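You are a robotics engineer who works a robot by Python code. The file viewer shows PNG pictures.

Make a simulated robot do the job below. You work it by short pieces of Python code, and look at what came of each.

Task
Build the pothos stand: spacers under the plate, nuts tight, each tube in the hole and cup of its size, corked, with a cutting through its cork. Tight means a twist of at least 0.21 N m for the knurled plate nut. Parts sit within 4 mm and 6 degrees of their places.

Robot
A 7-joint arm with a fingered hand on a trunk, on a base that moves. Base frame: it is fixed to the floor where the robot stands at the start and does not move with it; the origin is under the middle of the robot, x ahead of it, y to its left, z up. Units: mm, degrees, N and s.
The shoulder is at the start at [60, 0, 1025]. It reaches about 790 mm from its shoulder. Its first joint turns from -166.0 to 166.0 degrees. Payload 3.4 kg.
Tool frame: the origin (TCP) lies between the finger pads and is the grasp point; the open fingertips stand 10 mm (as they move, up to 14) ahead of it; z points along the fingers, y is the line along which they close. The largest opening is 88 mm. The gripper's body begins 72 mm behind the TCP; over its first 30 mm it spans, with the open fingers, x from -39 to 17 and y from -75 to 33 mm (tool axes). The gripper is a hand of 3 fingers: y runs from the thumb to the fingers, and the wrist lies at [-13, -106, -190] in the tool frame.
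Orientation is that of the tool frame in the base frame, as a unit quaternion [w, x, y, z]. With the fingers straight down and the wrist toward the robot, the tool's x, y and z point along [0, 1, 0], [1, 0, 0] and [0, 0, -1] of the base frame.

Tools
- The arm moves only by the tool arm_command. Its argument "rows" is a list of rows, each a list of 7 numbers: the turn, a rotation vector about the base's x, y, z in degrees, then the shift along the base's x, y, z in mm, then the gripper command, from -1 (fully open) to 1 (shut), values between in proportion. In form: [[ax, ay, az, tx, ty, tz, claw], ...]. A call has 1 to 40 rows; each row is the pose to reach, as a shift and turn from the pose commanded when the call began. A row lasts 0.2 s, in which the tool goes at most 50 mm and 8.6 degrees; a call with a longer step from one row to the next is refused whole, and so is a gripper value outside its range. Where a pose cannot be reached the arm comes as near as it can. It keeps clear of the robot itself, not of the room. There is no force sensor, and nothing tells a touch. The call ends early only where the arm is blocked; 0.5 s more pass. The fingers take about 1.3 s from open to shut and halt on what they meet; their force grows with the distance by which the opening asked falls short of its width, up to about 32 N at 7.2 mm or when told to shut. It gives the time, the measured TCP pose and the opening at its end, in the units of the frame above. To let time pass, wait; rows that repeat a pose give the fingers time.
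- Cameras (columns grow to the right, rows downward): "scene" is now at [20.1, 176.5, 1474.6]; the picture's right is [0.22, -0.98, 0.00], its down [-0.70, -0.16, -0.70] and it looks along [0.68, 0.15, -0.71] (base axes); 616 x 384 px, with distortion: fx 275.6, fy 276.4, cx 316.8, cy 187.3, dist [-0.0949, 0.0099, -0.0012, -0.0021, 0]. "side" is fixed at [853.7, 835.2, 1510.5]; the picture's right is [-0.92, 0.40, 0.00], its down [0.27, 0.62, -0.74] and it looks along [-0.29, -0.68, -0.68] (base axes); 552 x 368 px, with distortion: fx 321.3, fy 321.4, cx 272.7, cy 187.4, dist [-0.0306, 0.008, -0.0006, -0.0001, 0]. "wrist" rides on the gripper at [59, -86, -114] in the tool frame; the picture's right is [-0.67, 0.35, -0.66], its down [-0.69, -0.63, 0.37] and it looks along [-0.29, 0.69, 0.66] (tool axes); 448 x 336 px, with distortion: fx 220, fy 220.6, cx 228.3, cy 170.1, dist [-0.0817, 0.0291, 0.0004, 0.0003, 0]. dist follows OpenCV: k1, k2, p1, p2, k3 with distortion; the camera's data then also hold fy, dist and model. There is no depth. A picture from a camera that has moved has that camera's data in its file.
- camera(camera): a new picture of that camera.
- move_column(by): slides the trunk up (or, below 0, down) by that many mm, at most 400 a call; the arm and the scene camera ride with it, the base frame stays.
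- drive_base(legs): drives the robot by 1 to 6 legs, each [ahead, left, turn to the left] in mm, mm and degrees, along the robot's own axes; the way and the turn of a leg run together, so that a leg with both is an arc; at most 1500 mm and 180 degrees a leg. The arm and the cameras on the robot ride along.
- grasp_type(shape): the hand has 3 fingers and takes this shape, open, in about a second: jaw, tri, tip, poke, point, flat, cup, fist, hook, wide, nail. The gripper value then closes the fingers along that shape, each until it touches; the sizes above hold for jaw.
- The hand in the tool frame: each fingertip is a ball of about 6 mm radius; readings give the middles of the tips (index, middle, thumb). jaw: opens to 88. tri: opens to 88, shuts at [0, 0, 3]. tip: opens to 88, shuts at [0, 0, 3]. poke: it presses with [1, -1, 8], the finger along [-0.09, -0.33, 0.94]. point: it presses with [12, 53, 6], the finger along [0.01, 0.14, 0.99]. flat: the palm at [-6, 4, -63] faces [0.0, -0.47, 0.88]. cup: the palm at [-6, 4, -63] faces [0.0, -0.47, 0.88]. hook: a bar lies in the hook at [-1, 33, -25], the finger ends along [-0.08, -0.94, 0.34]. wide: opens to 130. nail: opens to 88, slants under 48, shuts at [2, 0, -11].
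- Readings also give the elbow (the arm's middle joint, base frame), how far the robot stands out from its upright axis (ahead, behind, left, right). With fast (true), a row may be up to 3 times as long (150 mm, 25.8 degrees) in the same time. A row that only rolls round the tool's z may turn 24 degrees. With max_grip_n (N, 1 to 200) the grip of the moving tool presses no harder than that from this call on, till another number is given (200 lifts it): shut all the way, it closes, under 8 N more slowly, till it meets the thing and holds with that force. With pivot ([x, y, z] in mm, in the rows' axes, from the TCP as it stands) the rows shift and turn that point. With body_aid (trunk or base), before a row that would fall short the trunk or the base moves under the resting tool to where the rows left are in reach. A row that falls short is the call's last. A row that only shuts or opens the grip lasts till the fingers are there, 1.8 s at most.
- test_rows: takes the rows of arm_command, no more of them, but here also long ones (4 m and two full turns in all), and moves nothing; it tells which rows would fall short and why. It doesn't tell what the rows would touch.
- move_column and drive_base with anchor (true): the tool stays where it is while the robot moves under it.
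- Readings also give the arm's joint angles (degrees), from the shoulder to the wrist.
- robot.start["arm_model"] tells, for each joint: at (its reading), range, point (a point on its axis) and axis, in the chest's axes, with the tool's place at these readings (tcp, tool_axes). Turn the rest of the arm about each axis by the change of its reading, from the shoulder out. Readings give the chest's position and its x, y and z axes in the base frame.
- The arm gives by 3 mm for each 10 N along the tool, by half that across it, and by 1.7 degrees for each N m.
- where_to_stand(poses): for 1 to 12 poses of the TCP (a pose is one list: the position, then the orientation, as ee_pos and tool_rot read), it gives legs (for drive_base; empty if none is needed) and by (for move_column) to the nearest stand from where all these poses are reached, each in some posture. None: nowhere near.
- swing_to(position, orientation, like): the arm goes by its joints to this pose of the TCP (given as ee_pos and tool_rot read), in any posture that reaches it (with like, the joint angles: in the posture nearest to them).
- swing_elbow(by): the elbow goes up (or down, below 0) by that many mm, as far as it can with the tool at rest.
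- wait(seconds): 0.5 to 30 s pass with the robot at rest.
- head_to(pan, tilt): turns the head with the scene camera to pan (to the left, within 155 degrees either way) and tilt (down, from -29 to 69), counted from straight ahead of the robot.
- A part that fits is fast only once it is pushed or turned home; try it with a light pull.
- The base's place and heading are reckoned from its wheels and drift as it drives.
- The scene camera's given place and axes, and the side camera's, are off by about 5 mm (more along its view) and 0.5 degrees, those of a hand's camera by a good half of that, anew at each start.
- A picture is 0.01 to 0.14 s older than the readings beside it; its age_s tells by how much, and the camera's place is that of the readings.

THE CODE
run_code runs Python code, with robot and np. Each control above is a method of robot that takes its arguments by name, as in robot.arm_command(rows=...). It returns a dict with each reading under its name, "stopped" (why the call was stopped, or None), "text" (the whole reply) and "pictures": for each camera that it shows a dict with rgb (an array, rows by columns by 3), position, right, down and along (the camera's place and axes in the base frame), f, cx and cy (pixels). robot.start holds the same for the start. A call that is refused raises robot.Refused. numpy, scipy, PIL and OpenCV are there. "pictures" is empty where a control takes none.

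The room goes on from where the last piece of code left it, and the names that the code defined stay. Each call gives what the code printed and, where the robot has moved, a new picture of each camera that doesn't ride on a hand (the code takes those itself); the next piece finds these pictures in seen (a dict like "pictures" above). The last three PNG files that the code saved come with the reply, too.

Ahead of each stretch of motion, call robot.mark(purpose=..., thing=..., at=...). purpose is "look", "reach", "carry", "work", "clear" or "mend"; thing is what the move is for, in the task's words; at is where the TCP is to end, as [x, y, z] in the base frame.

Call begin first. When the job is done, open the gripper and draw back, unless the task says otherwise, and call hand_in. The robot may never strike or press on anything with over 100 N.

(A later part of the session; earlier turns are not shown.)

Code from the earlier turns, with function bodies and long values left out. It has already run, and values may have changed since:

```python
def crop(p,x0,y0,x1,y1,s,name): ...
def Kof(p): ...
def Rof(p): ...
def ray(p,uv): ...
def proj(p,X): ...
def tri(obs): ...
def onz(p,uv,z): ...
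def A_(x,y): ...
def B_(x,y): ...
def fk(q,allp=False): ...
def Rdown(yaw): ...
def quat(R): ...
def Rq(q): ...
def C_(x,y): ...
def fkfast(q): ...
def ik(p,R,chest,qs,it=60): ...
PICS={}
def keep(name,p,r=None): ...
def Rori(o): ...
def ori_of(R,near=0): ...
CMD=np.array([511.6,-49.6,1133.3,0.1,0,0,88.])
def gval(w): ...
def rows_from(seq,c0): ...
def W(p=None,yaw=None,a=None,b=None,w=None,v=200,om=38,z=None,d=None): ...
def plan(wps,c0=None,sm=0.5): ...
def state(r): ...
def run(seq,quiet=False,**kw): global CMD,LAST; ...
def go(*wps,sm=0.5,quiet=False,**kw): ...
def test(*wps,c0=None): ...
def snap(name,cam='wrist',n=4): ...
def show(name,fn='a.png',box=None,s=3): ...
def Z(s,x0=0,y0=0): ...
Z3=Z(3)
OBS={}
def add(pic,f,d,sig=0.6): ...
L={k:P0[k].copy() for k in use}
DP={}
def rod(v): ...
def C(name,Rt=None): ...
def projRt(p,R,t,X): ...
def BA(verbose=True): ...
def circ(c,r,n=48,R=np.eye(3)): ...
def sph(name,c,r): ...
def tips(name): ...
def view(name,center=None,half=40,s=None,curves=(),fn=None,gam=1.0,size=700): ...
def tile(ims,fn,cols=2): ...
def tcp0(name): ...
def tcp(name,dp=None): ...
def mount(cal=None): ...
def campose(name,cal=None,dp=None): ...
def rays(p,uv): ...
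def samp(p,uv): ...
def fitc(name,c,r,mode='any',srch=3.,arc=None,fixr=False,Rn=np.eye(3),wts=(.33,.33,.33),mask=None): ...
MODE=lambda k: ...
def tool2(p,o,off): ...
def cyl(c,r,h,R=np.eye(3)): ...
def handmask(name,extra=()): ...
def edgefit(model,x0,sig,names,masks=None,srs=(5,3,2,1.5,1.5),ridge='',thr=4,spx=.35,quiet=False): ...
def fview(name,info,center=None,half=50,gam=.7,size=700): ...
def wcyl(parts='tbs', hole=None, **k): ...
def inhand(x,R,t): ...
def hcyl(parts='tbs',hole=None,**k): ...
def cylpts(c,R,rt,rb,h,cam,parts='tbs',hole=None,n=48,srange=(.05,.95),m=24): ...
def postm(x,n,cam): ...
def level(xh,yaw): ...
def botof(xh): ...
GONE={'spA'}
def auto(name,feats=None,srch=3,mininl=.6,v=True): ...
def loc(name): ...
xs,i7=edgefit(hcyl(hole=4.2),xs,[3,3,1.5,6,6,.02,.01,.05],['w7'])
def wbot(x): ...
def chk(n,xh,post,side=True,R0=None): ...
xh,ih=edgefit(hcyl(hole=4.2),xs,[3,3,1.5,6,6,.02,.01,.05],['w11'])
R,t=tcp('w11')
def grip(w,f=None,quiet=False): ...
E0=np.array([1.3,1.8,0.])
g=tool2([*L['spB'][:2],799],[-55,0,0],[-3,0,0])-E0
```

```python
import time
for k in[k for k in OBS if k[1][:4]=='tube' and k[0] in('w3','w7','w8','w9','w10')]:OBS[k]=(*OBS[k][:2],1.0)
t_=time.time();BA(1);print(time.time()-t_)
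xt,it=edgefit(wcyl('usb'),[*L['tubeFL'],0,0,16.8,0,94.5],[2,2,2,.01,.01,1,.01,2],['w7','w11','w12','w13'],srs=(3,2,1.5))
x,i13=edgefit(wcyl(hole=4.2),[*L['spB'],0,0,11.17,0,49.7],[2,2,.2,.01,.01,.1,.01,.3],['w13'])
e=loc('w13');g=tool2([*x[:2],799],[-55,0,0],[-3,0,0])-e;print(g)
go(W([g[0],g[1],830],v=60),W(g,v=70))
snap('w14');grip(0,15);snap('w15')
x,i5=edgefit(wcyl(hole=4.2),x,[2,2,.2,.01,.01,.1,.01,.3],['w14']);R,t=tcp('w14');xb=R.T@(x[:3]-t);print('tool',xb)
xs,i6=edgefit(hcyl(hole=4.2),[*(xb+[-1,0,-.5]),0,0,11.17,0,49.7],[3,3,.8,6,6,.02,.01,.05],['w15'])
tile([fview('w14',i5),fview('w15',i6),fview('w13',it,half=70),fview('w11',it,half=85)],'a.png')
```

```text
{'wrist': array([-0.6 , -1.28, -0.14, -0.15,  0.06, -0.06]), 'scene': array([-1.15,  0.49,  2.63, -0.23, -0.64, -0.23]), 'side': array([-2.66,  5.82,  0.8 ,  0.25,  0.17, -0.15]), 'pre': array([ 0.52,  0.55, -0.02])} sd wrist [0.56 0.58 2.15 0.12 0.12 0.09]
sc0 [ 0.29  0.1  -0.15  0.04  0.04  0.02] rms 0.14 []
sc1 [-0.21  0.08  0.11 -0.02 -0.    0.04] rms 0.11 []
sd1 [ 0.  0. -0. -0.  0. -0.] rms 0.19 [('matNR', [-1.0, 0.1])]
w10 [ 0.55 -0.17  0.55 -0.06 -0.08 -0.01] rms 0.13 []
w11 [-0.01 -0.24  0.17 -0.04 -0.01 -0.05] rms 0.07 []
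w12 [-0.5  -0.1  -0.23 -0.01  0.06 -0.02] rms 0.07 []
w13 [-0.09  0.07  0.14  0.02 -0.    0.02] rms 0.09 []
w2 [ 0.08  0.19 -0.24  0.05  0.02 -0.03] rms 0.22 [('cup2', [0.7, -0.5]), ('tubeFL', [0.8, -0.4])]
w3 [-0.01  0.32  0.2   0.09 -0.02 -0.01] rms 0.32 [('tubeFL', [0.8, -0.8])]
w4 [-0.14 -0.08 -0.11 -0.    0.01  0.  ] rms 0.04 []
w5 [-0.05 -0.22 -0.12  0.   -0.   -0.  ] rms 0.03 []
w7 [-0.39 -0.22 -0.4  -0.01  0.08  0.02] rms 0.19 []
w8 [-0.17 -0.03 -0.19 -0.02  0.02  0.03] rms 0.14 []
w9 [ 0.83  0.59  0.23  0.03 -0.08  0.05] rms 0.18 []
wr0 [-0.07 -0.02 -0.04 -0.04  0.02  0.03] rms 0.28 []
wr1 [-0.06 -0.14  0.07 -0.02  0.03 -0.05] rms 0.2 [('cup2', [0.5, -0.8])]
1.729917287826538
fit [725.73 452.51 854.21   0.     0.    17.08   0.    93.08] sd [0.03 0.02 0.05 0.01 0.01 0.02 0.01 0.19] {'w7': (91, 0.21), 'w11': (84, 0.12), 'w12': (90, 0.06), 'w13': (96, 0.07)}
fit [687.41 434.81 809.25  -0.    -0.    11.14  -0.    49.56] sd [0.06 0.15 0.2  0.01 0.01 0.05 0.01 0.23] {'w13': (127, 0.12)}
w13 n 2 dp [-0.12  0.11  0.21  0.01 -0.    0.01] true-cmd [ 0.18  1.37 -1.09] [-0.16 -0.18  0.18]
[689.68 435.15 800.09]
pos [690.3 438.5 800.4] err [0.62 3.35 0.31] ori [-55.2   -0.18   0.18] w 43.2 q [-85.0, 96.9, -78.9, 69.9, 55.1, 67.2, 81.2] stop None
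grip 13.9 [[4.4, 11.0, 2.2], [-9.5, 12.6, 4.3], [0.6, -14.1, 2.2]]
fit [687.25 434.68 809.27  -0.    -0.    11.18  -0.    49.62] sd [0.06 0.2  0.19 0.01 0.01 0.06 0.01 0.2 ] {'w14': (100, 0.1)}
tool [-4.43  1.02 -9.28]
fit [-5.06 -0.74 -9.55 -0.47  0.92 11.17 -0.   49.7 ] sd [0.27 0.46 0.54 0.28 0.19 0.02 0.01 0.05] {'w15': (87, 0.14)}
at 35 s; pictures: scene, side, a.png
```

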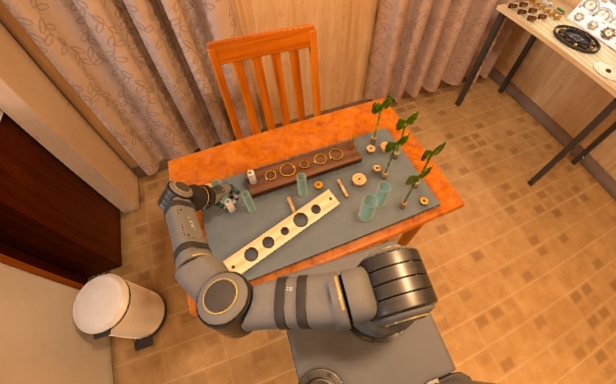

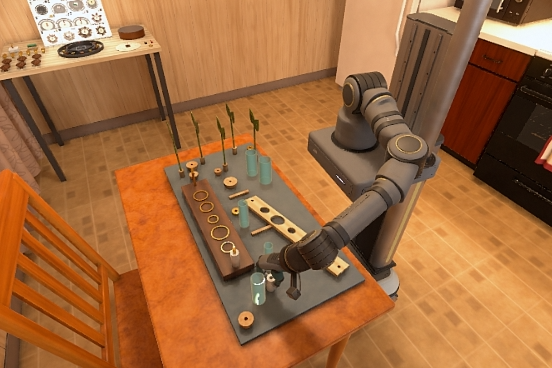

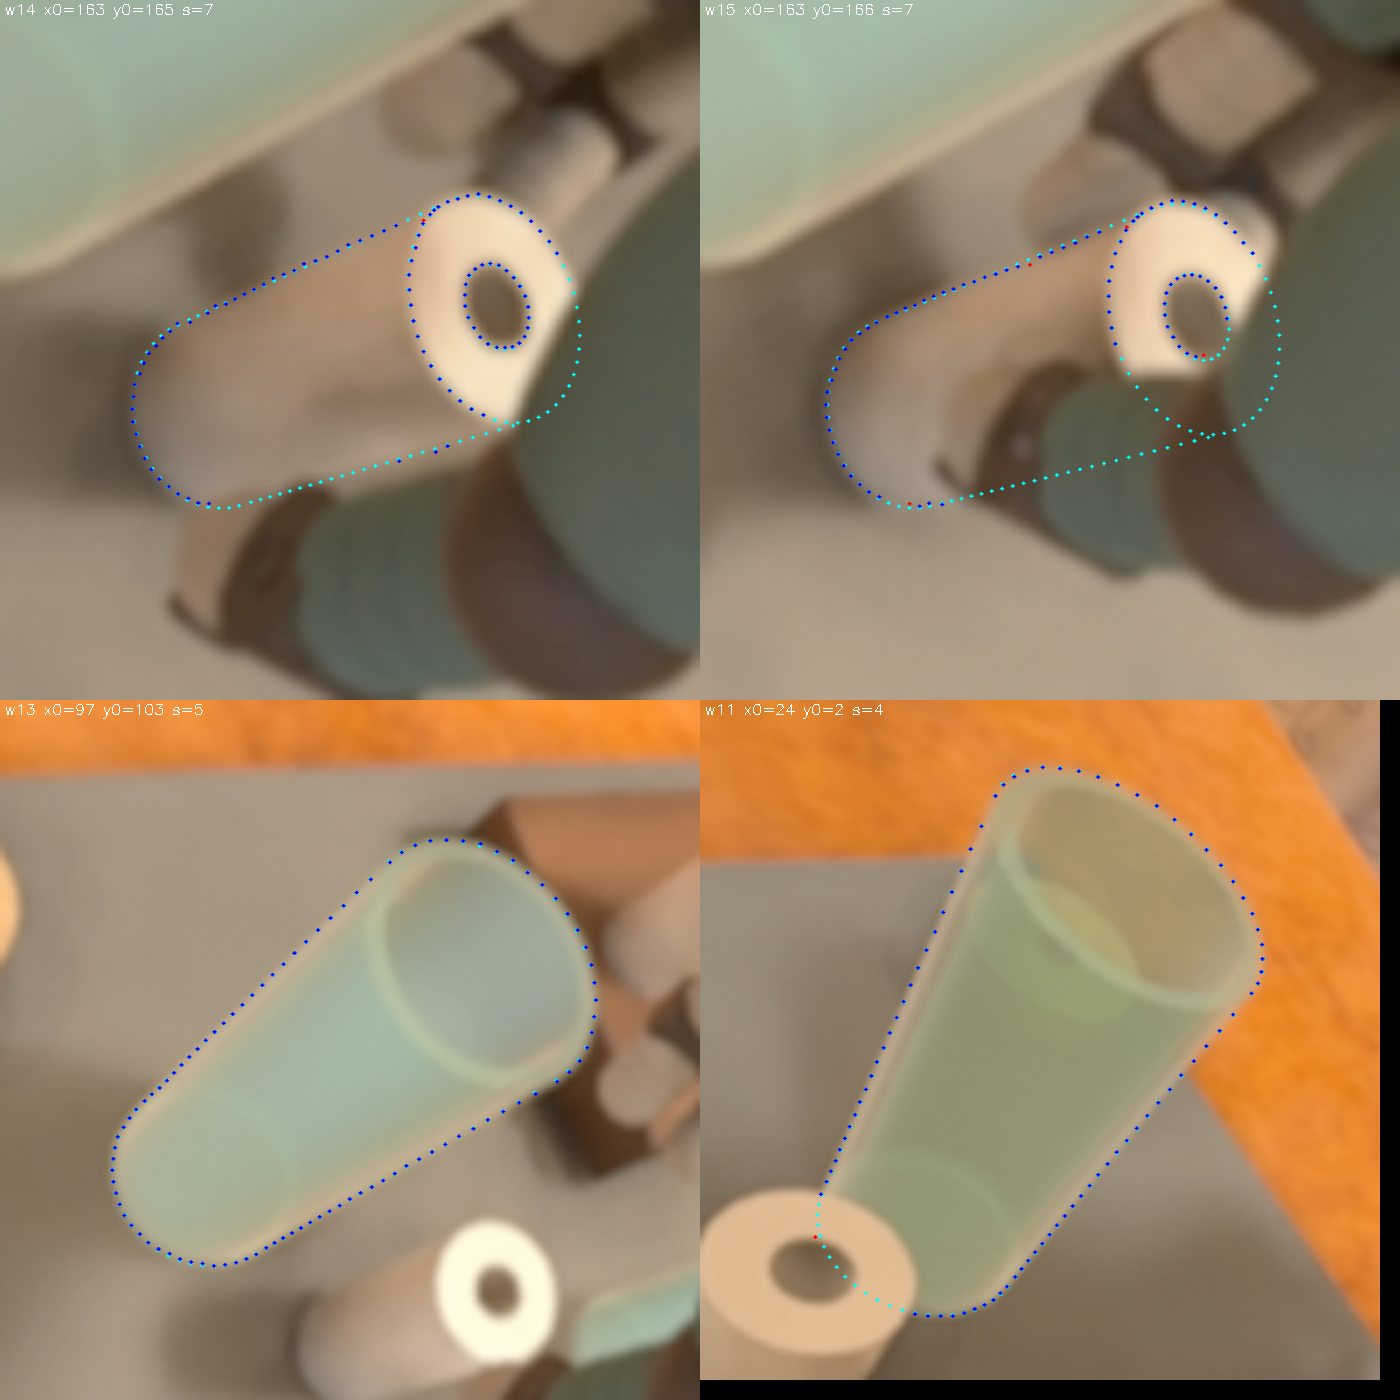

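```python
GONE.add('spB')
for k in('tubeFL','tubeS','tubeM','tubeL','tubeBig'):GONE.add(k)
d=(L['cup5']-L['cup1']);d[2]=0;sp=np.linalg.norm(d)/4;d/=4*sp;cen=np.mean([L[f'cup{i}'] for i in range(1,6)],0)
print(sp,cen,d,cen-3*sp*d,cen+3*sp*d,np.linalg.norm(L['plL']-L['plR']),[L[f'cup{i}'] for i in range(1,6)])
xL,iL=edgefit(postm,[749.1,349,858,3.68,787.5],[2,2,.01,.3,2],['w2','wr1','sd1','w4','w8','w9'],srs=(2,1.5,1.5))
pR=2*cen[:2]-xL[:2];print(pR)
o=level(xs,-25);tgt=tool2([*pR,868],o,botof(xs))-[1,0,-.5];print(o,tgt)
test(W(z=925),W([735,150,930],*o),W(tgt))
robot.mark(purpose='carry',thing='spacer',at=(tgt-[0,0,80]).tolist())
go(W(z=925,v=130),W([735,120,930],*o))
snap('w16');auto('w16');loc('w16');show('w16','b.png')
xs,i6=edgefit(hcyl(hole=4.2),xs,[3,3,.4,6,6,.02,.01,.05],['w16'])
o=level(xs,-25);e=loc('w16');tgt=tool2([*pR,867],o,botof(xs))-e;print(o,tgt)
go(W(tgt+[-2,5,14],*o,v=150),W(tgt,v=45))
snap('w17');auto('w17');loc('w17');show('w17','a.png')
```

```text
58.041386899516375 [761.52 175.25 792.4 ] [ 0.08 -1.    0.  ] [748.4  348.88 792.4 ] [774.65   1.62 792.4 ] 349.87434542991815 [array([752.85, 290.95, 792.37]), array([757.09, 233.14, 792.39]), array([761.56, 175.22, 792.42]), array([765.78, 117.5 , 792.41]), array([770.35,  59.45, 792.41])]
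fit [748.44 349.52 858.     3.67 787.29] sd [0.11 0.05 0.01 0.04 0.35] {'w2': (52, 0.14), 'wr1': (56, 0.17), 'sd1': (56, 0.14), 'w4': (50, 0.43), 'w8': (56, 0.23), 'w9': (56, 0.13)}
[774.61   0.98]
[-25.     0.47  -0.92] [776.28   5.15 908.56]
every row is in reach
fingertips at the last pose, as now bent (base frame): [[789.0, 7.0, 904.0], [784.0, -8.0, 904.0], [764.0, 14.0, 906.0]]
pos [734.  120.6 930.9] err [-1.   0.6  0.9] ori [-25.07   0.55  -0.87] w 13.3 q [-58.3, 44.5, -69.2, 116.7, 70.4, 22.3, -28.7] stop None
w16 cup2(x) [-0.1 -0.8] i0.57; cup3 [-0.1 -0.7] i1.00; cup4 [ 0.1 -0.8] i1.00; cup5 [-0.3 -1.1] i0.71; corkBig [-0.4 -1.4] i0.86; corkS [-0.4 -1.7] i1.00
w16 n 5 dp [ 0.17  0.45 -0.64  0.08 -0.04  0.01] true-cmd [-0.56  0.69  0.03] [-0.01  0.04  0.15]
fit [-6.07 -0.06 -9.54 -0.62  2.54 11.17 -0.   49.7 ] sd [0.2  0.32 0.36 0.27 0.19 0.02 0.01 0.05] {'w16': (85, 0.13)}
w16 n 5 dp [ 0.17  0.45 -0.64  0.08 -0.04  0.01] true-cmd [-0.56  0.69  0.03] [-0.01  0.04  0.15]
[-25.     0.62  -2.54] [777.52   5.41 906.87]
pos [778.8   6.3 904.6] err [ 1.28  0.89 -2.27] ori [-25.02   0.55  -2.36] w 13.3 q [-28.3, 51.0, -56.6, 100.3, 78.0, 25.5, -45.7] stop None
w17 cup5 [0.4 0.1] i0.89; corkL [1.1 0.4] i0.67; corkM [1.  0.1] i1.00
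w17 n 3 dp [-0.55 -0.08  0.11 -0.    0.04 -0.1 ] true-cmd [ 0.71  0.67 -1.38] [-0.09 -0.05  0.15]
at 41 s; pictures: scene, side, b.png, a.png
```

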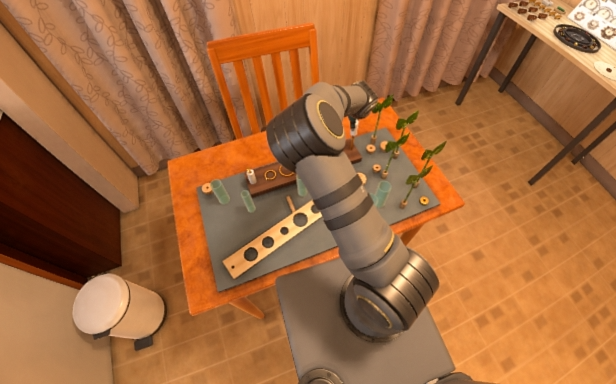

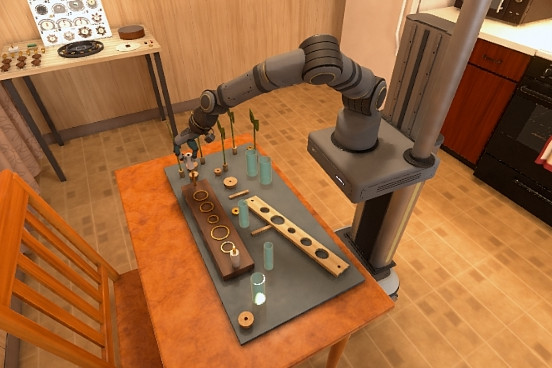

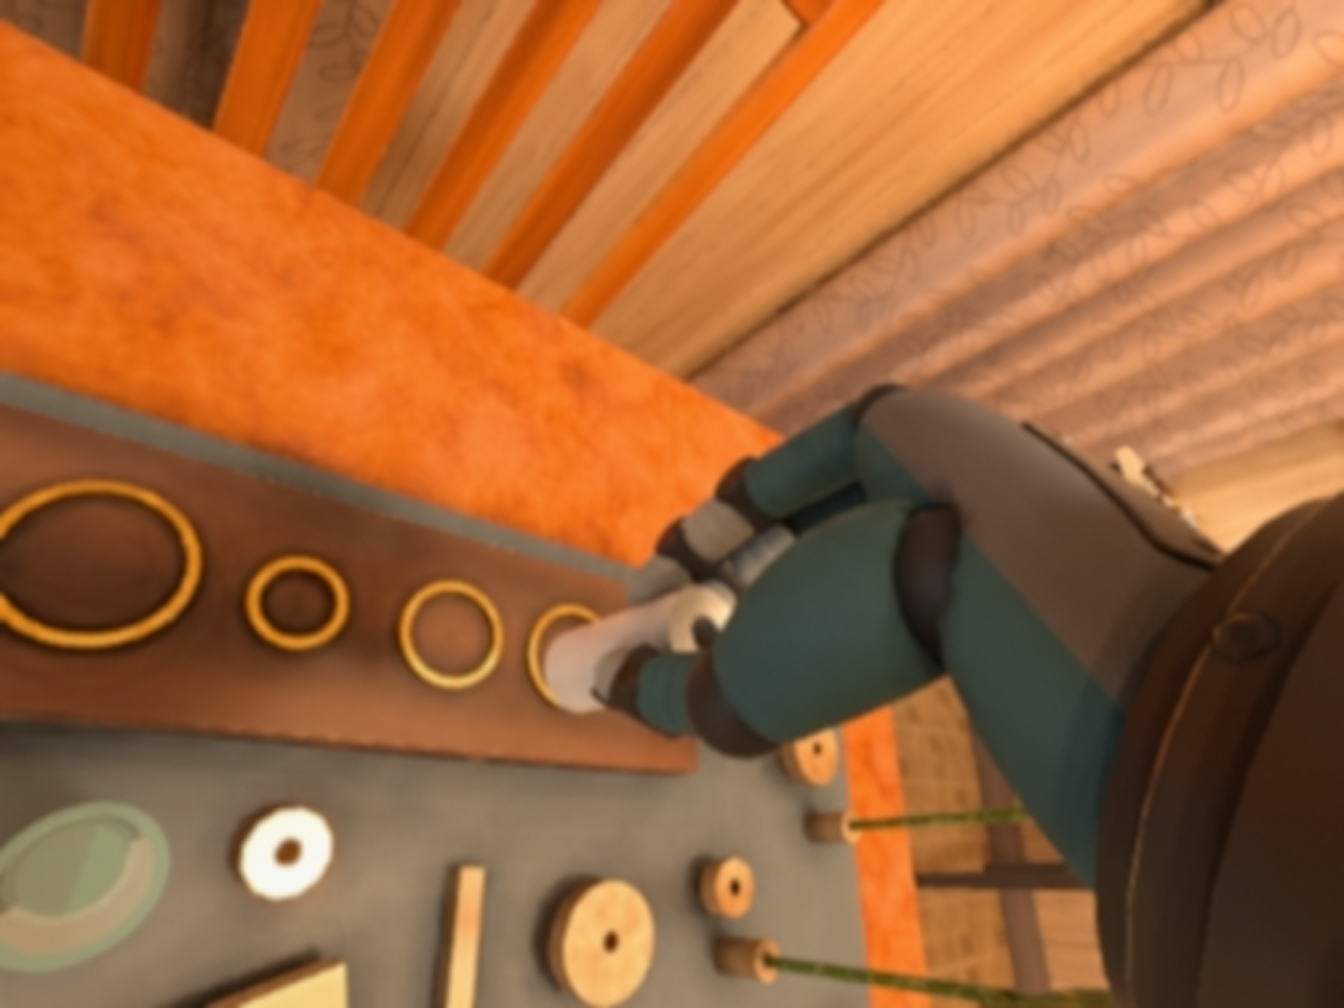

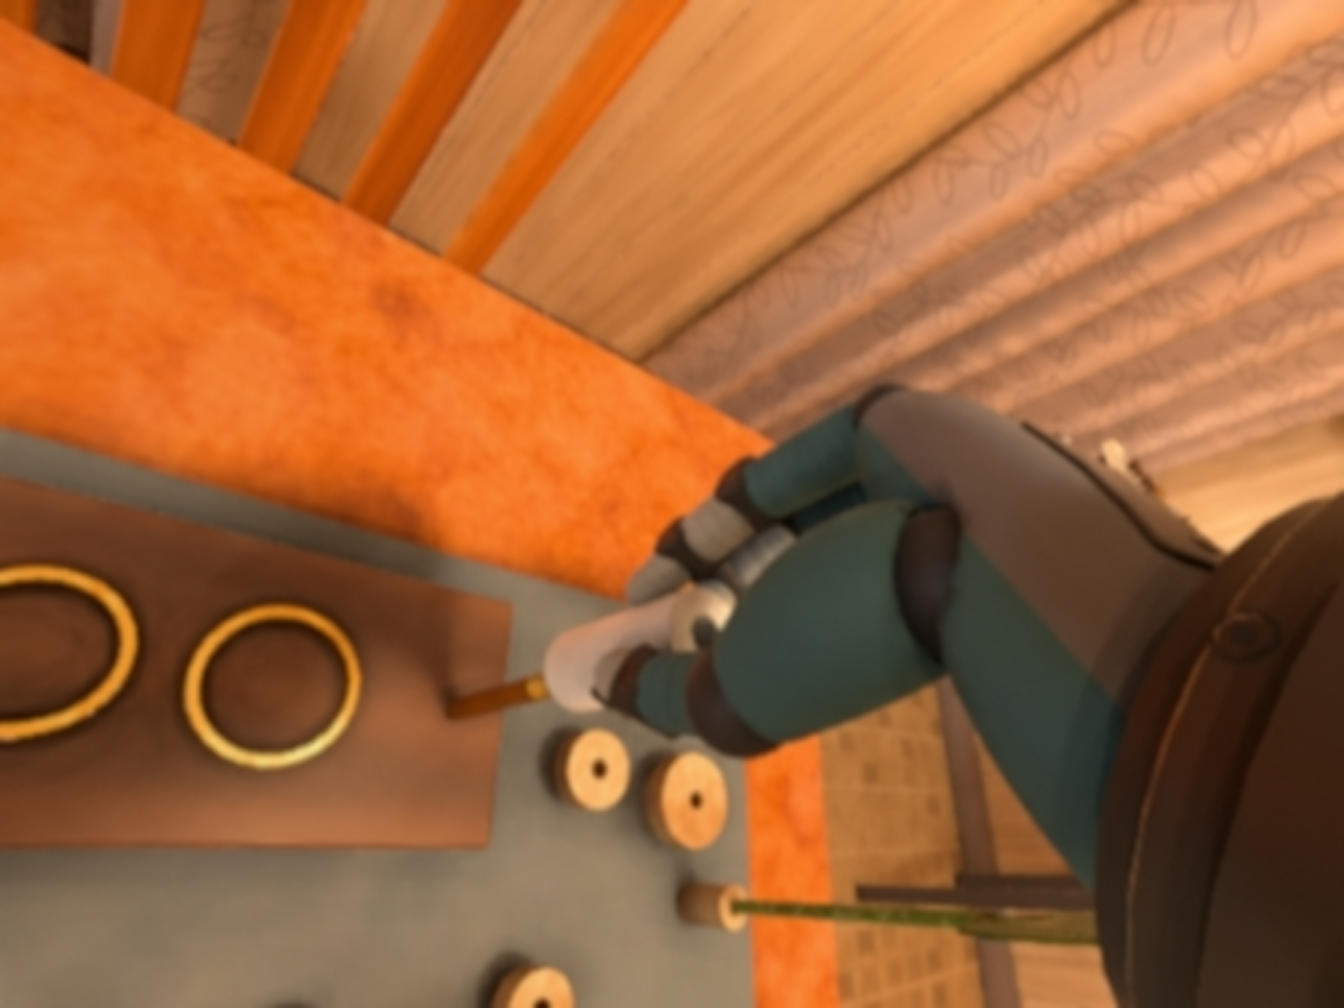

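```python
BA(0);loc('w17');snap('sd17','side');snap('sc17','scene');DP['sc17']=DP['sc1']
PICS['sc17'].update({k:PICS['sc1'][k] for k in('position','right','down','along')})
xp,ip=edgefit(postm,[*pR,858,3.68,787.4],[1,1,.01,.05,.4],['w17'],srs=(2,1.5,1.5))
xp2,ip2=edgefit(postm,[*pR,858,3.68,787.4],[1,1,.01,.05,.4],['w17','wr1','sc1','sd17'],srs=(2,1.5,1.5))
xs,i6=edgefit(hcyl(hole=4.2),xs,[3,3,.3,6,6,.02,.01,.05],['w17']);R,t=tcp('w17');print('bottom',t+R@botof(xs),level(xs,-25))
c,R=inhand(xs,*tcp('w17'));up=R[:,2];x0=np.r_[c,-np.degrees(up[1]),np.degrees(up[0]),xs[5:8]]
xw,iw=edgefit(wcyl(hole=4.2),x0,[2,2,1,2,2,.02,.01,.05],['w17','sd17','sc17'],srs=(2,1.5,1.5));print(wbot(xw))
tile([fview('w17',ip,half=35),fview('w17',iw),fview('sd17',iw,half=20),fview('sc17',iw,half=20)],'a.png')
```

```text
w17 n 3 dp [-0.35 -0.16  0.14 -0.02  0.03 -0.04] true-cmd [ 0.92  0.59 -1.35] [-0.03 -0.07  0.14]
fit [774.64   1.04 858.     3.68 787.4 ] sd [0.16 0.31 0.01 0.04 0.39] {'w17': (55, 0.15)}
fit [774.71   0.8  858.     3.69 787.28] sd [0.12 0.2  0.01 0.04 0.36] {'w17': (55, 0.16), 'wr1': (54, 0.09), 'sc1': (54, 0.48), 'sd17': (54, 0.16)}
fit [-5.91 -0.5  -9.52 -0.87  2.55 11.17 -0.   49.7 ] sd [0.17 0.27 0.28 0.24 0.18 0.02 0.01 0.05] {'w17': (83, 0.09)}
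bottom [776.04   1.18 865.58] [-25.     0.87  -2.55]
fit [776.14   0.66 914.63   0.16  -0.11  11.17   0.    49.71] sd [0.23 0.34 0.38 0.24 0.22 0.02 0.01 0.05] {'w17': (85, 0.1), 'sd17': (139, 0.23), 'sc17': (124, 0.25)}
[776.23   0.8  864.93]
at 41 s; pictures: a.png
```

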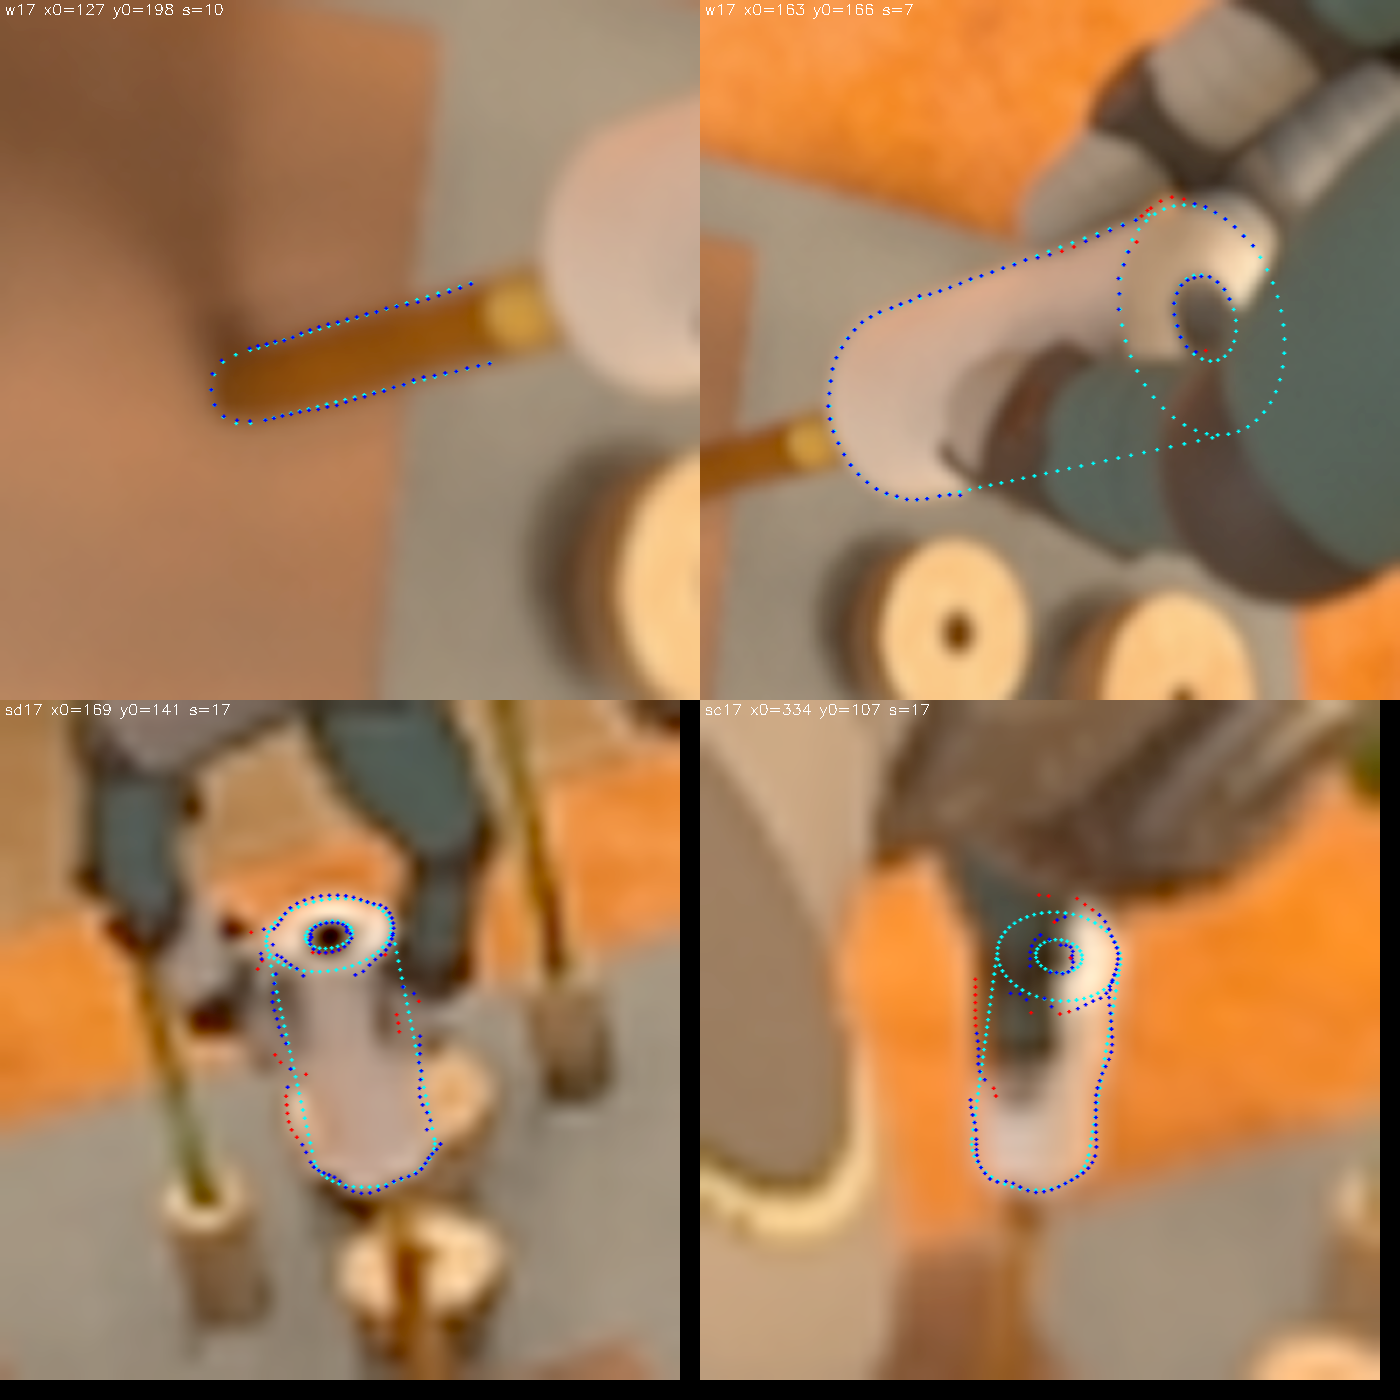

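```python
pR=np.array([774.68,0.9])
def sp_state(n,xs):
    snap(n);auto(n,v=False);loc(n)
    xh,ih=edgefit(hcyl(hole=4.2),xs,[3,3,.4,6,6,.02,.01,.05],[n],srs=(3,2,1.5),quiet=True);R,t=tcp(n);b=t+R@botof(xh);print('dh',(xh-xs)[:5],'bottom',b);return xh,b,ih
go(W(d=[-1.45,-.1,-3],v=20),sm=.3)
xh,b,ih=sp_state('w18',xs);d=pR-b[:2];print(d)
if np.linalg.norm(d)<1.2:
    go(W(d=[*d,-1.5],v=20),W(d=[0,0,-9],v=20),sm=.3)
    xh,b,ih=sp_state('w19',xs);tile([fview('w19',ih)],'a.png',1)
```

```text
pos [777.3   6.9 904.4] err [1.23 1.59 0.53] ori [-25.02   0.55  -2.36] w 13.3 q [-28.1, 50.9, -56.1, 100.6, 78.6, 25.0, -46.5] stop None
w18 n 2 dp [-0.11 -0.25 -0.65  0.05  0.01 -0.05] true-cmd [1.27 0.81 0.18] [-0.05 -0.07  0.23]
dh [ 0.1   0.05  0.03  0.08 -0.01] bottom [774.99   1.45 864.06]
[-0.31 -0.55]
pos [776.4   6.2 893.1] err [ 0.64  1.43 -0.27] ori [-25.02   0.55  -2.36] w 13.3 q [-26.7, 51.3, -54.0, 100.8, 80.9, 23.6, -49.0] stop None
w19 n 2 dp [-0.4  -0.96 -0.39  0.    0.02 -0.04] true-cmd [ 0.58  0.53 -0.61] [-0.1  -0.12  0.15]
dh [ 0.04 -0.11 -0.06 -0.12  0.36] bottom [774.12   0.79 852.88]
at 43 s; pictures: scene, side, a.png
```

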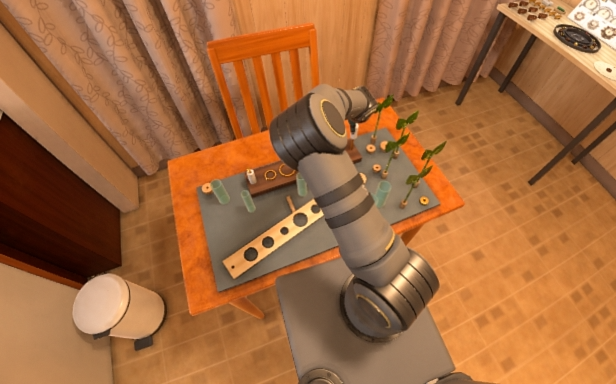

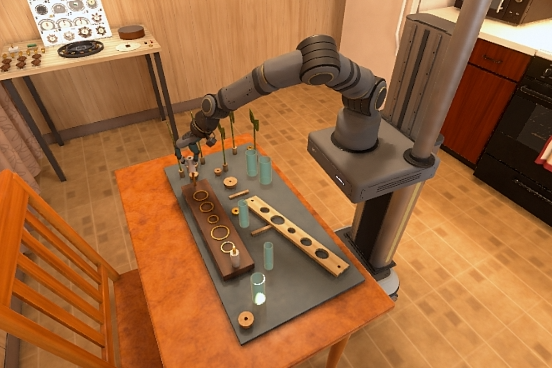

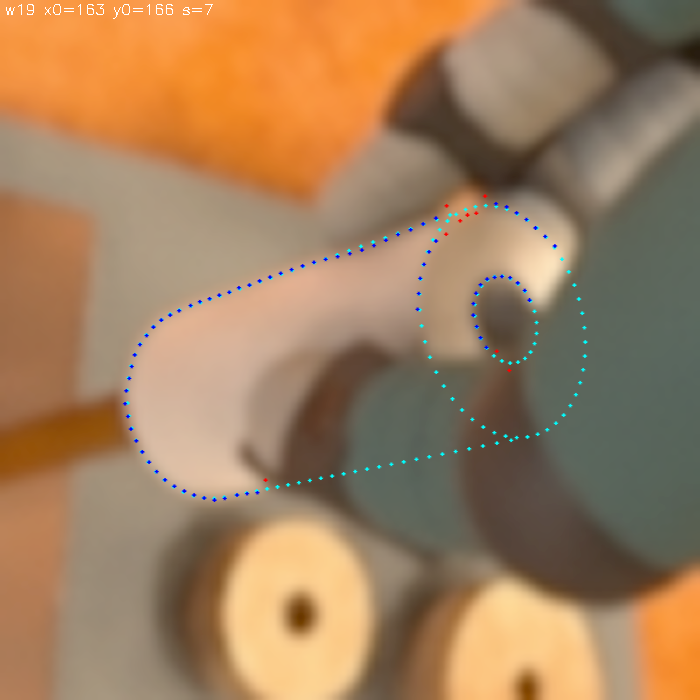

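```python
go(W(d=[.3,0,-10],v=40),W(d=[0,0,-54.5],v=55),sm=.4)
xh,b,ih=sp_state('w20',xs)
assert b[2]<790.5
robot.mark(purpose='clear',thing='spacer',at=[776,5,890])
grip(44)
go(W(z=890,v=130),sm=.4)
snap('w21');auto('w21');loc('w21')
tile([view('w21',[775,1,830],50),view('w13',(290,290),50),view('w3',(50,200),60),view('sd1',L['plL'],22)],'a.png')
for k in('plL','h1','h2','h3','h4','h5','plR'):print(k,L[k])
```

```text
pos [776.7   5.8 826.8] err [ 0.64  1.03 -2.07] ori [-25.01   0.4   -2.33] w 13.2 q [-20.5, 57.5, -44.8, 99.0, 99.5, 18.4, -66.4] stop None
w20 n 0 dp None true-cmd [ 0.73  0.68 -1.76] [ 0.01 -0.18  0.18]
dh [-0.43  1.15  0.17  0.63  0.4 ] bottom [774.99   0.28 787.01]
grip 42.3 [[5.4, 28.1, 3.3], [-8.2, 27.6, 3.7], [0.5, -27.7, 2.4]]
pos [775.6   5.3 889.8] err [-0.46  0.53 -0.2 ] ori [-25.17   0.49  -2.27] w 42.4 q [-25.7, 50.5, -52.5, 101.0, 80.3, 22.5, -49.4] stop None
w21 cup5 [ 0.1 -0.1] i0.90
w21 n 1 dp [-0.04  0.11 -0.03  0.    0.    0.  ] true-cmd [-0.81  0.62 -0.05] [-0.09 -0.16  0.19]
plL [497.   457.97 773.28]
h1 [517.53 402.88 774.02]
h2 [537.75 348.69 773.49]
h3 [558.74 294.38 773.27]
h4 [578.93 239.93 773.54]
h5 [599.48 185.82 772.49]
plR [620.14 130.42 773.87]
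at 49 s; pictures: scene, side, a.png
```

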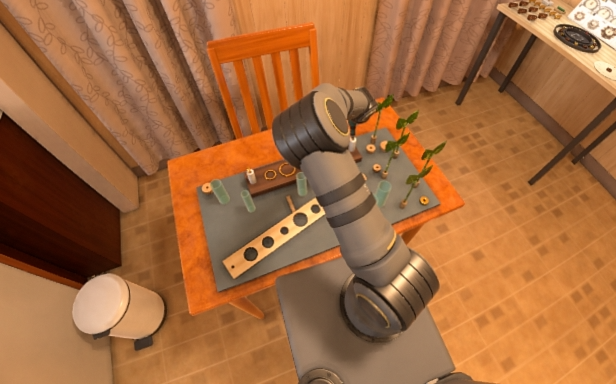

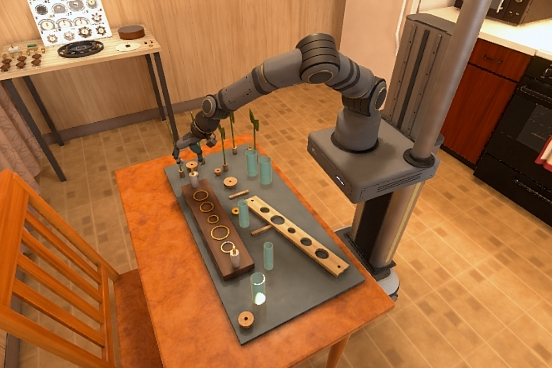

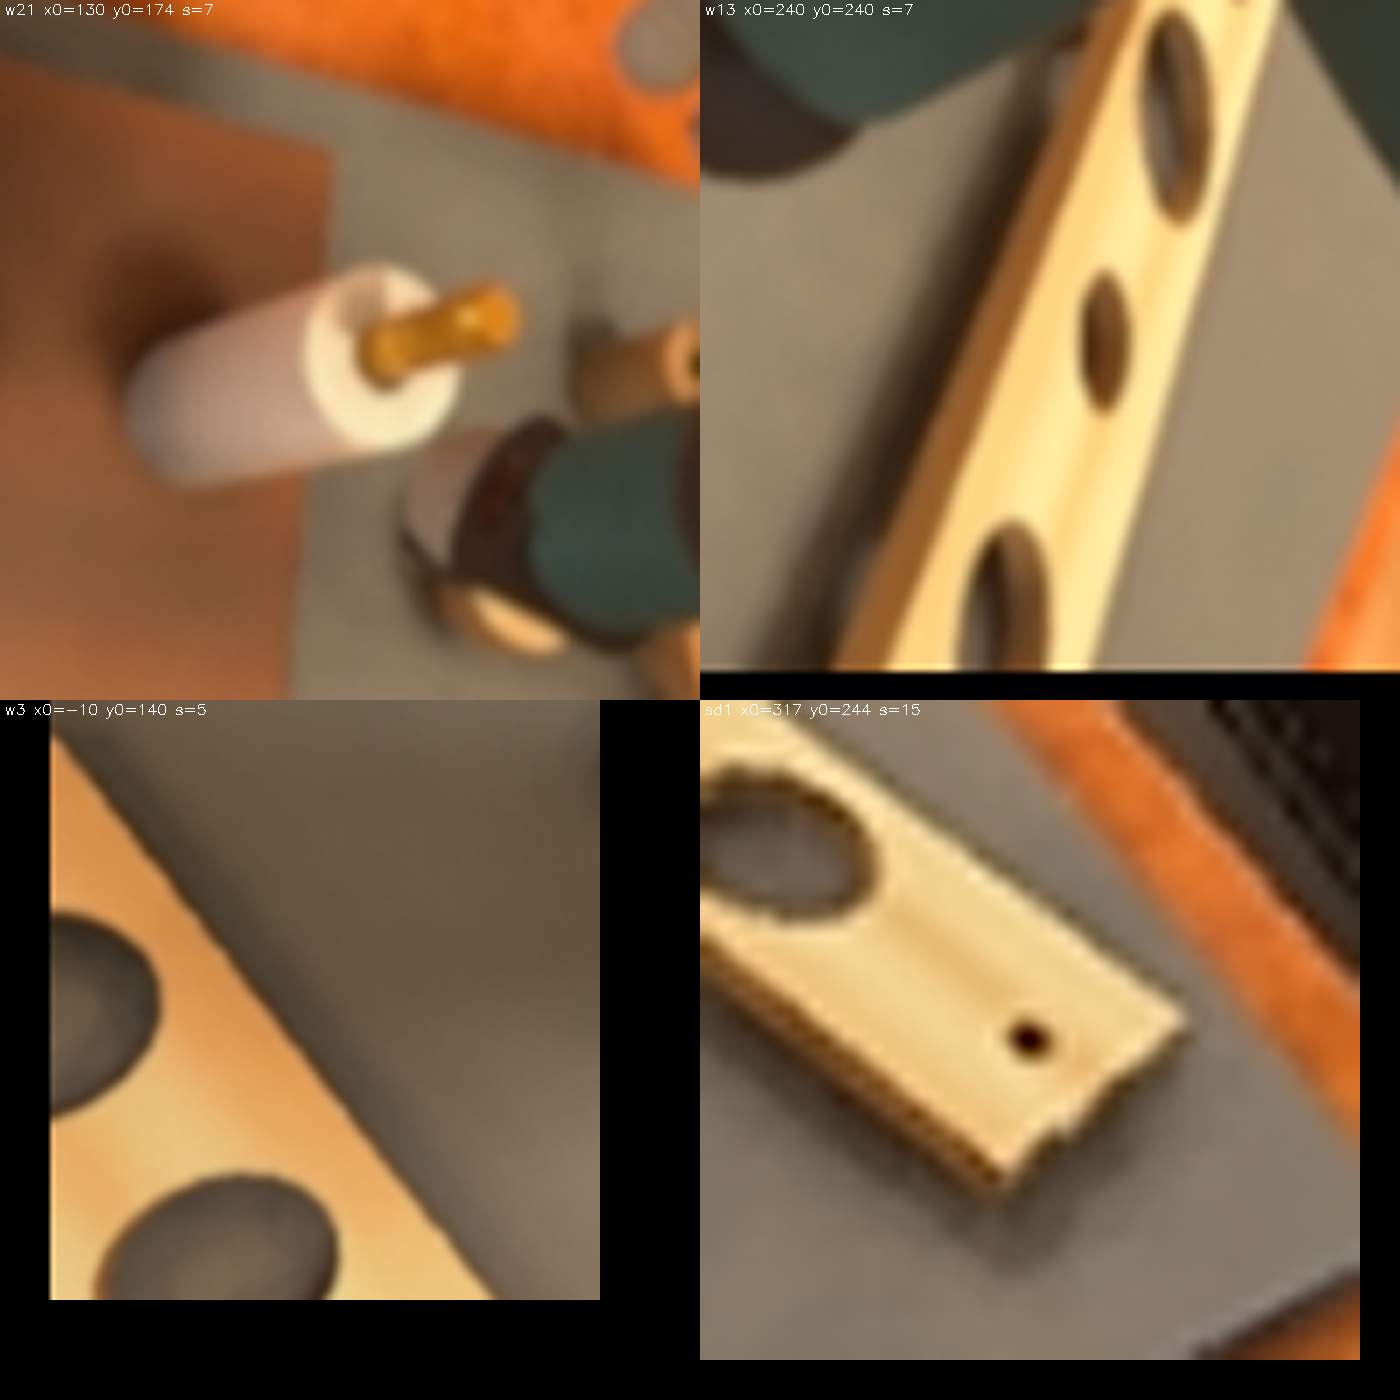

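```python
HOLES=[(-175,4.3,'plL'),(-116,20.1,'h1'),(-58,17.6,'h2'),(0,12.6,'h3'),(58,22.6,'h4'),(116,15.1,'h5'),(175,4.3,'plR')]
def platepts(c,R,Ln,Wd,T,cam,dr=0,bottom=True,sp=58.,ph=175.):
    P=[];Tn=[];K=[];e,f,up=R.T
    for s,r,k in HOLES:
        s=np.sign(s)*ph if abs(s)>170 else s/58*sp
        n=16 if r<5 else 40;th=np.arange(n)*2*np.pi/n;d=np.outer(np.cos(th),e)+np.outer(np.sin(th),f);P.append(c+s*e+(r+dr)*d);Tn.append(np.cross(up,d));K+=['h']*n
    for sg in(-1,1):
        s=np.linspace(-.98,.98,60)[:,None];P.append(c+e*s*Ln/2+sg*f*Wd/2);Tn.append(np.tile(e,(60,1)));K+=['e']*60
        s=np.linspace(-.9,.9,10)[:,None];P.append(c+f*s*Wd/2+sg*e*Ln/2);Tn.append(np.tile(f,(10,1)));K+=['e']*10
    if bottom:
        sg=np.sign((cam-c)@f);s=np.linspace(-.98,.98,60)[:,None];P.append(c+e*s*Ln/2+sg*f*Wd/2-up*T);Tn.append(np.tile(e,(60,1)));K+=['b']*60
    return np.vstack(P),np.vstack(Tn),np.array(K)
def Rpl(x): return rod([0,0,x[3]])@rod([x[4],x[5],0])
def plm(x,n,cam): return platepts(x[:3],Rpl(x),x[6],x[7],x[8],cam,x[9],n in('w13',),x[10],x[11])
f=Z(5,190,90);cs=[onz(C('sc1'),f(*u),773.3) for u in[(160,858),(222,943),(748,567),(694,491)]];print(cs,np.linalg.norm(cs[0]-cs[1]),np.linalg.norm(cs[1]-cs[2]))
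xpl,ipl=edgefit(plm,[558.6,294.4,773.3,-69.4,0,0,384,57,7,0,58,175],[1,1,1,1,1,1,5,3,3,.5,.2,1],['sc1','sc0','wr1','w2','w3','w13'],srs=(3,2,1.5,1.5))
tile([fview('w13',ipl,(290,290),50),fview('w2',ipl,(80,190),85),fview('w3',ipl,(70,260),85),fview('sc1',ipl,L['h3'],70)],'a.png')
print(tri([(C('w2'),Z3(350,464)),(C('w3'),Z3(541,856)),(C('wr1'),Z3(91,289))]),tri([(C('w2'),Z3(540,695)),(C('wr1'),Z3(312,461))]),tri([(C('w2'),Z3(466,784)),(C('wr1'),Z3(247,523))]))
```

```text
[array([519.59, 485.02, 773.3 ]), array([462.42, 459.04, 773.3 ]), array([593.73, 109.03, 773.3 ]), array([656.35, 123.04, 773.3 ])] 62.79355764900088 373.83512155211486
fit [558.75 294.36 773.14 -69.46  13.     0.16 381.12  58.92   8.02  -0.4   57.96 174.84] sd [0.03 0.03 0.05 0.02 0.13 0.05 0.23 0.07 0.13 0.03 0.03 0.2 ] {'sc1': (372, 0.1), 'sc0': (372, 0.12), 'wr1': (108, 0.13), 'w2': (216, 0.11), 'w3': (155, 0.16), 'w13': (185, 0.17)}
(array([670.92, 255.35, 765.44]), [1.0709038276721277, 0.2190494783573257, 0.8552181479852533]) (array([682.65,  81.41, 765.69]), [0.3580622017410123, 0.3580622017408374]) (array([613.8 ,  76.03, 771.96]), [0.21703836239239507, 0.2170383623926741])
at 49 s; pictures: a.png
```

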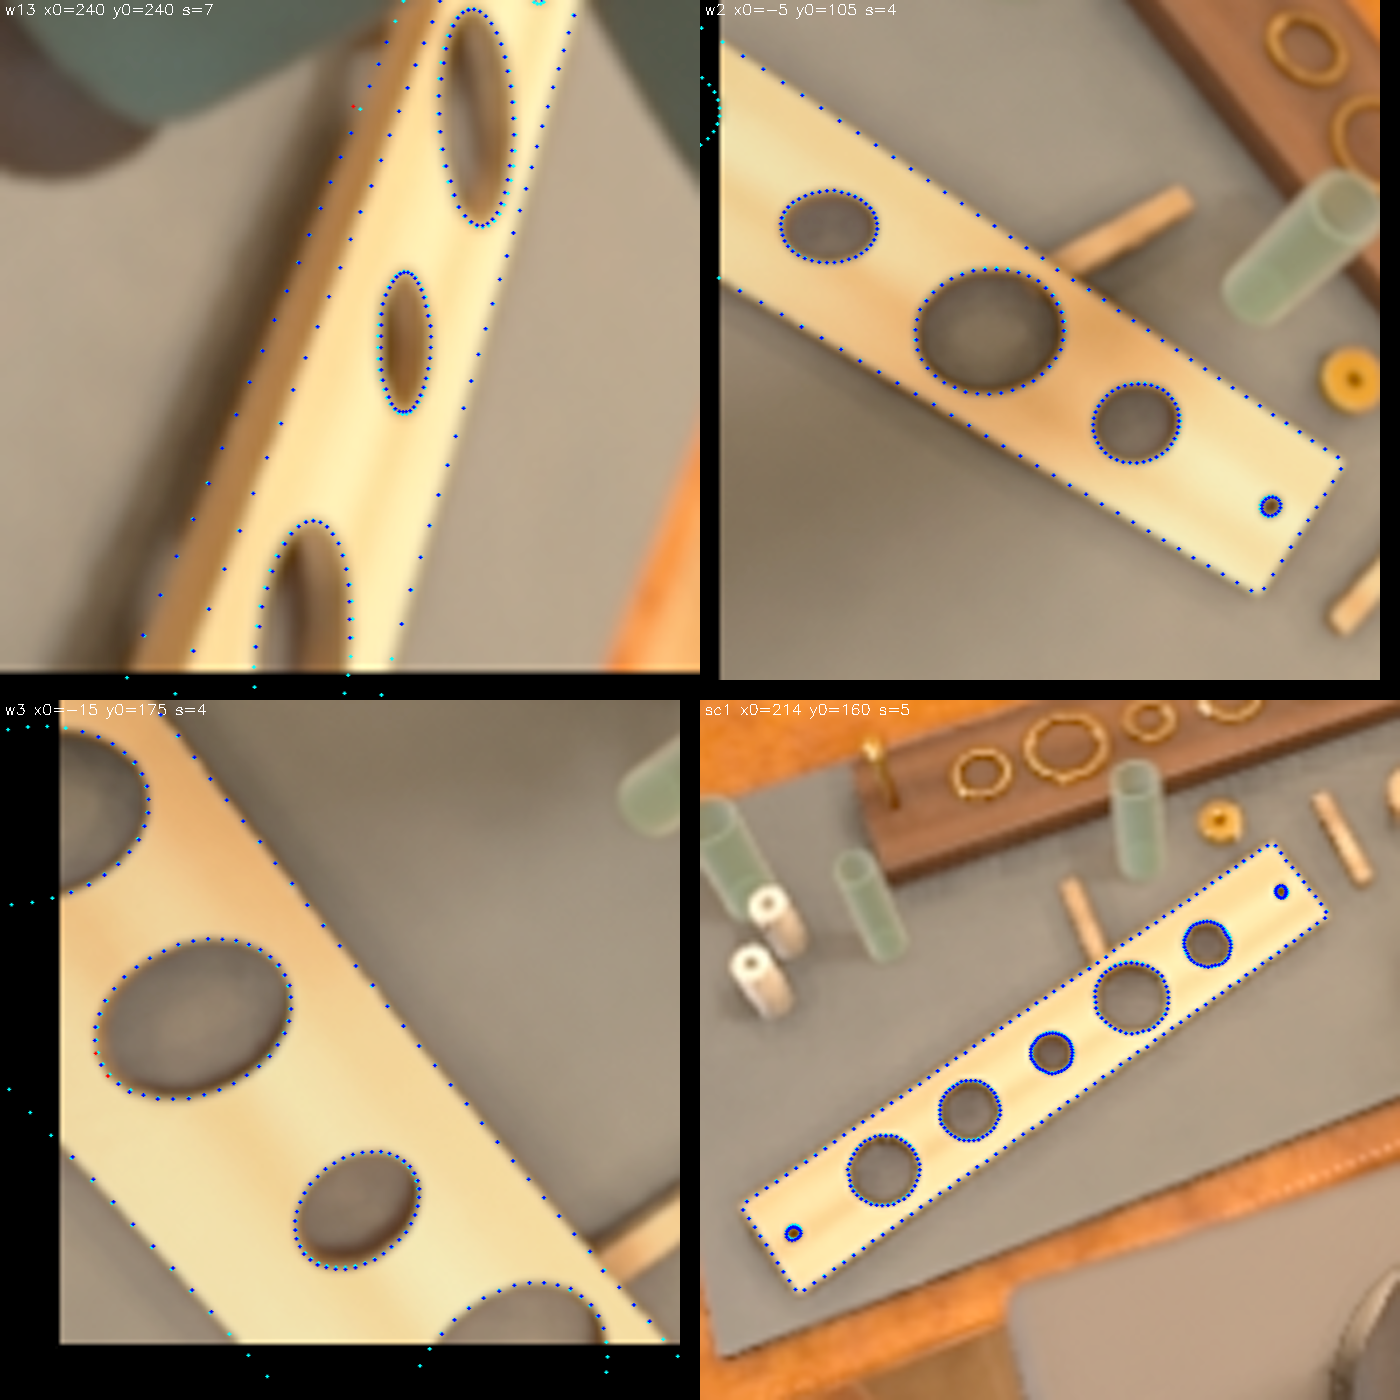

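```python
Rp=Rpl(xpl);cp=xpl[:3];print(Rp, 'near bottom edge z',(cp-Rp[:,1]*29.3-Rp[:,2]*8)[2],'far bottom',(cp+Rp[:,1]*29.3-Rp[:,2]*8)[2])
yp=xpl[3]-90
for a in(10.3,-10.3):print(a,Rori([yp,a,0])[:,1])
tile([view(n,tcp(n)[1],60,curves=[sph(n,t,6) for t in tips(n)],gam=.8) for n in('w12','w21','w2','w3')],'a.png')
test(W([700,170,950],yaw=-80,a=0,b=0),W([570,290,880],yaw=yp,a=10.3),W([560,295,773]),W(z=860),W([660,250,900],yaw=-110,a=0),W([730,190,900],yaw=-40),W([761,175,880],yaw=4.3),W(z=845))
```

```text
[[ 0.35  0.91 -0.21]
 [-0.94  0.34 -0.08]
 [-0.    0.22  0.97]] near bottom edge z 758.7552338643171 far bottom 771.9392415900999
10.3 [-0.92 -0.35 -0.18]
-10.3 [-0.92 -0.35  0.18]
every row is in reach
fingertips at the last pose, as now bent (base frame): [[789.0, 184.0, 841.0], [790.0, 170.0, 840.0], [733.0, 174.0, 842.0]]
at 49 s; pictures: scene, side, a.png
```

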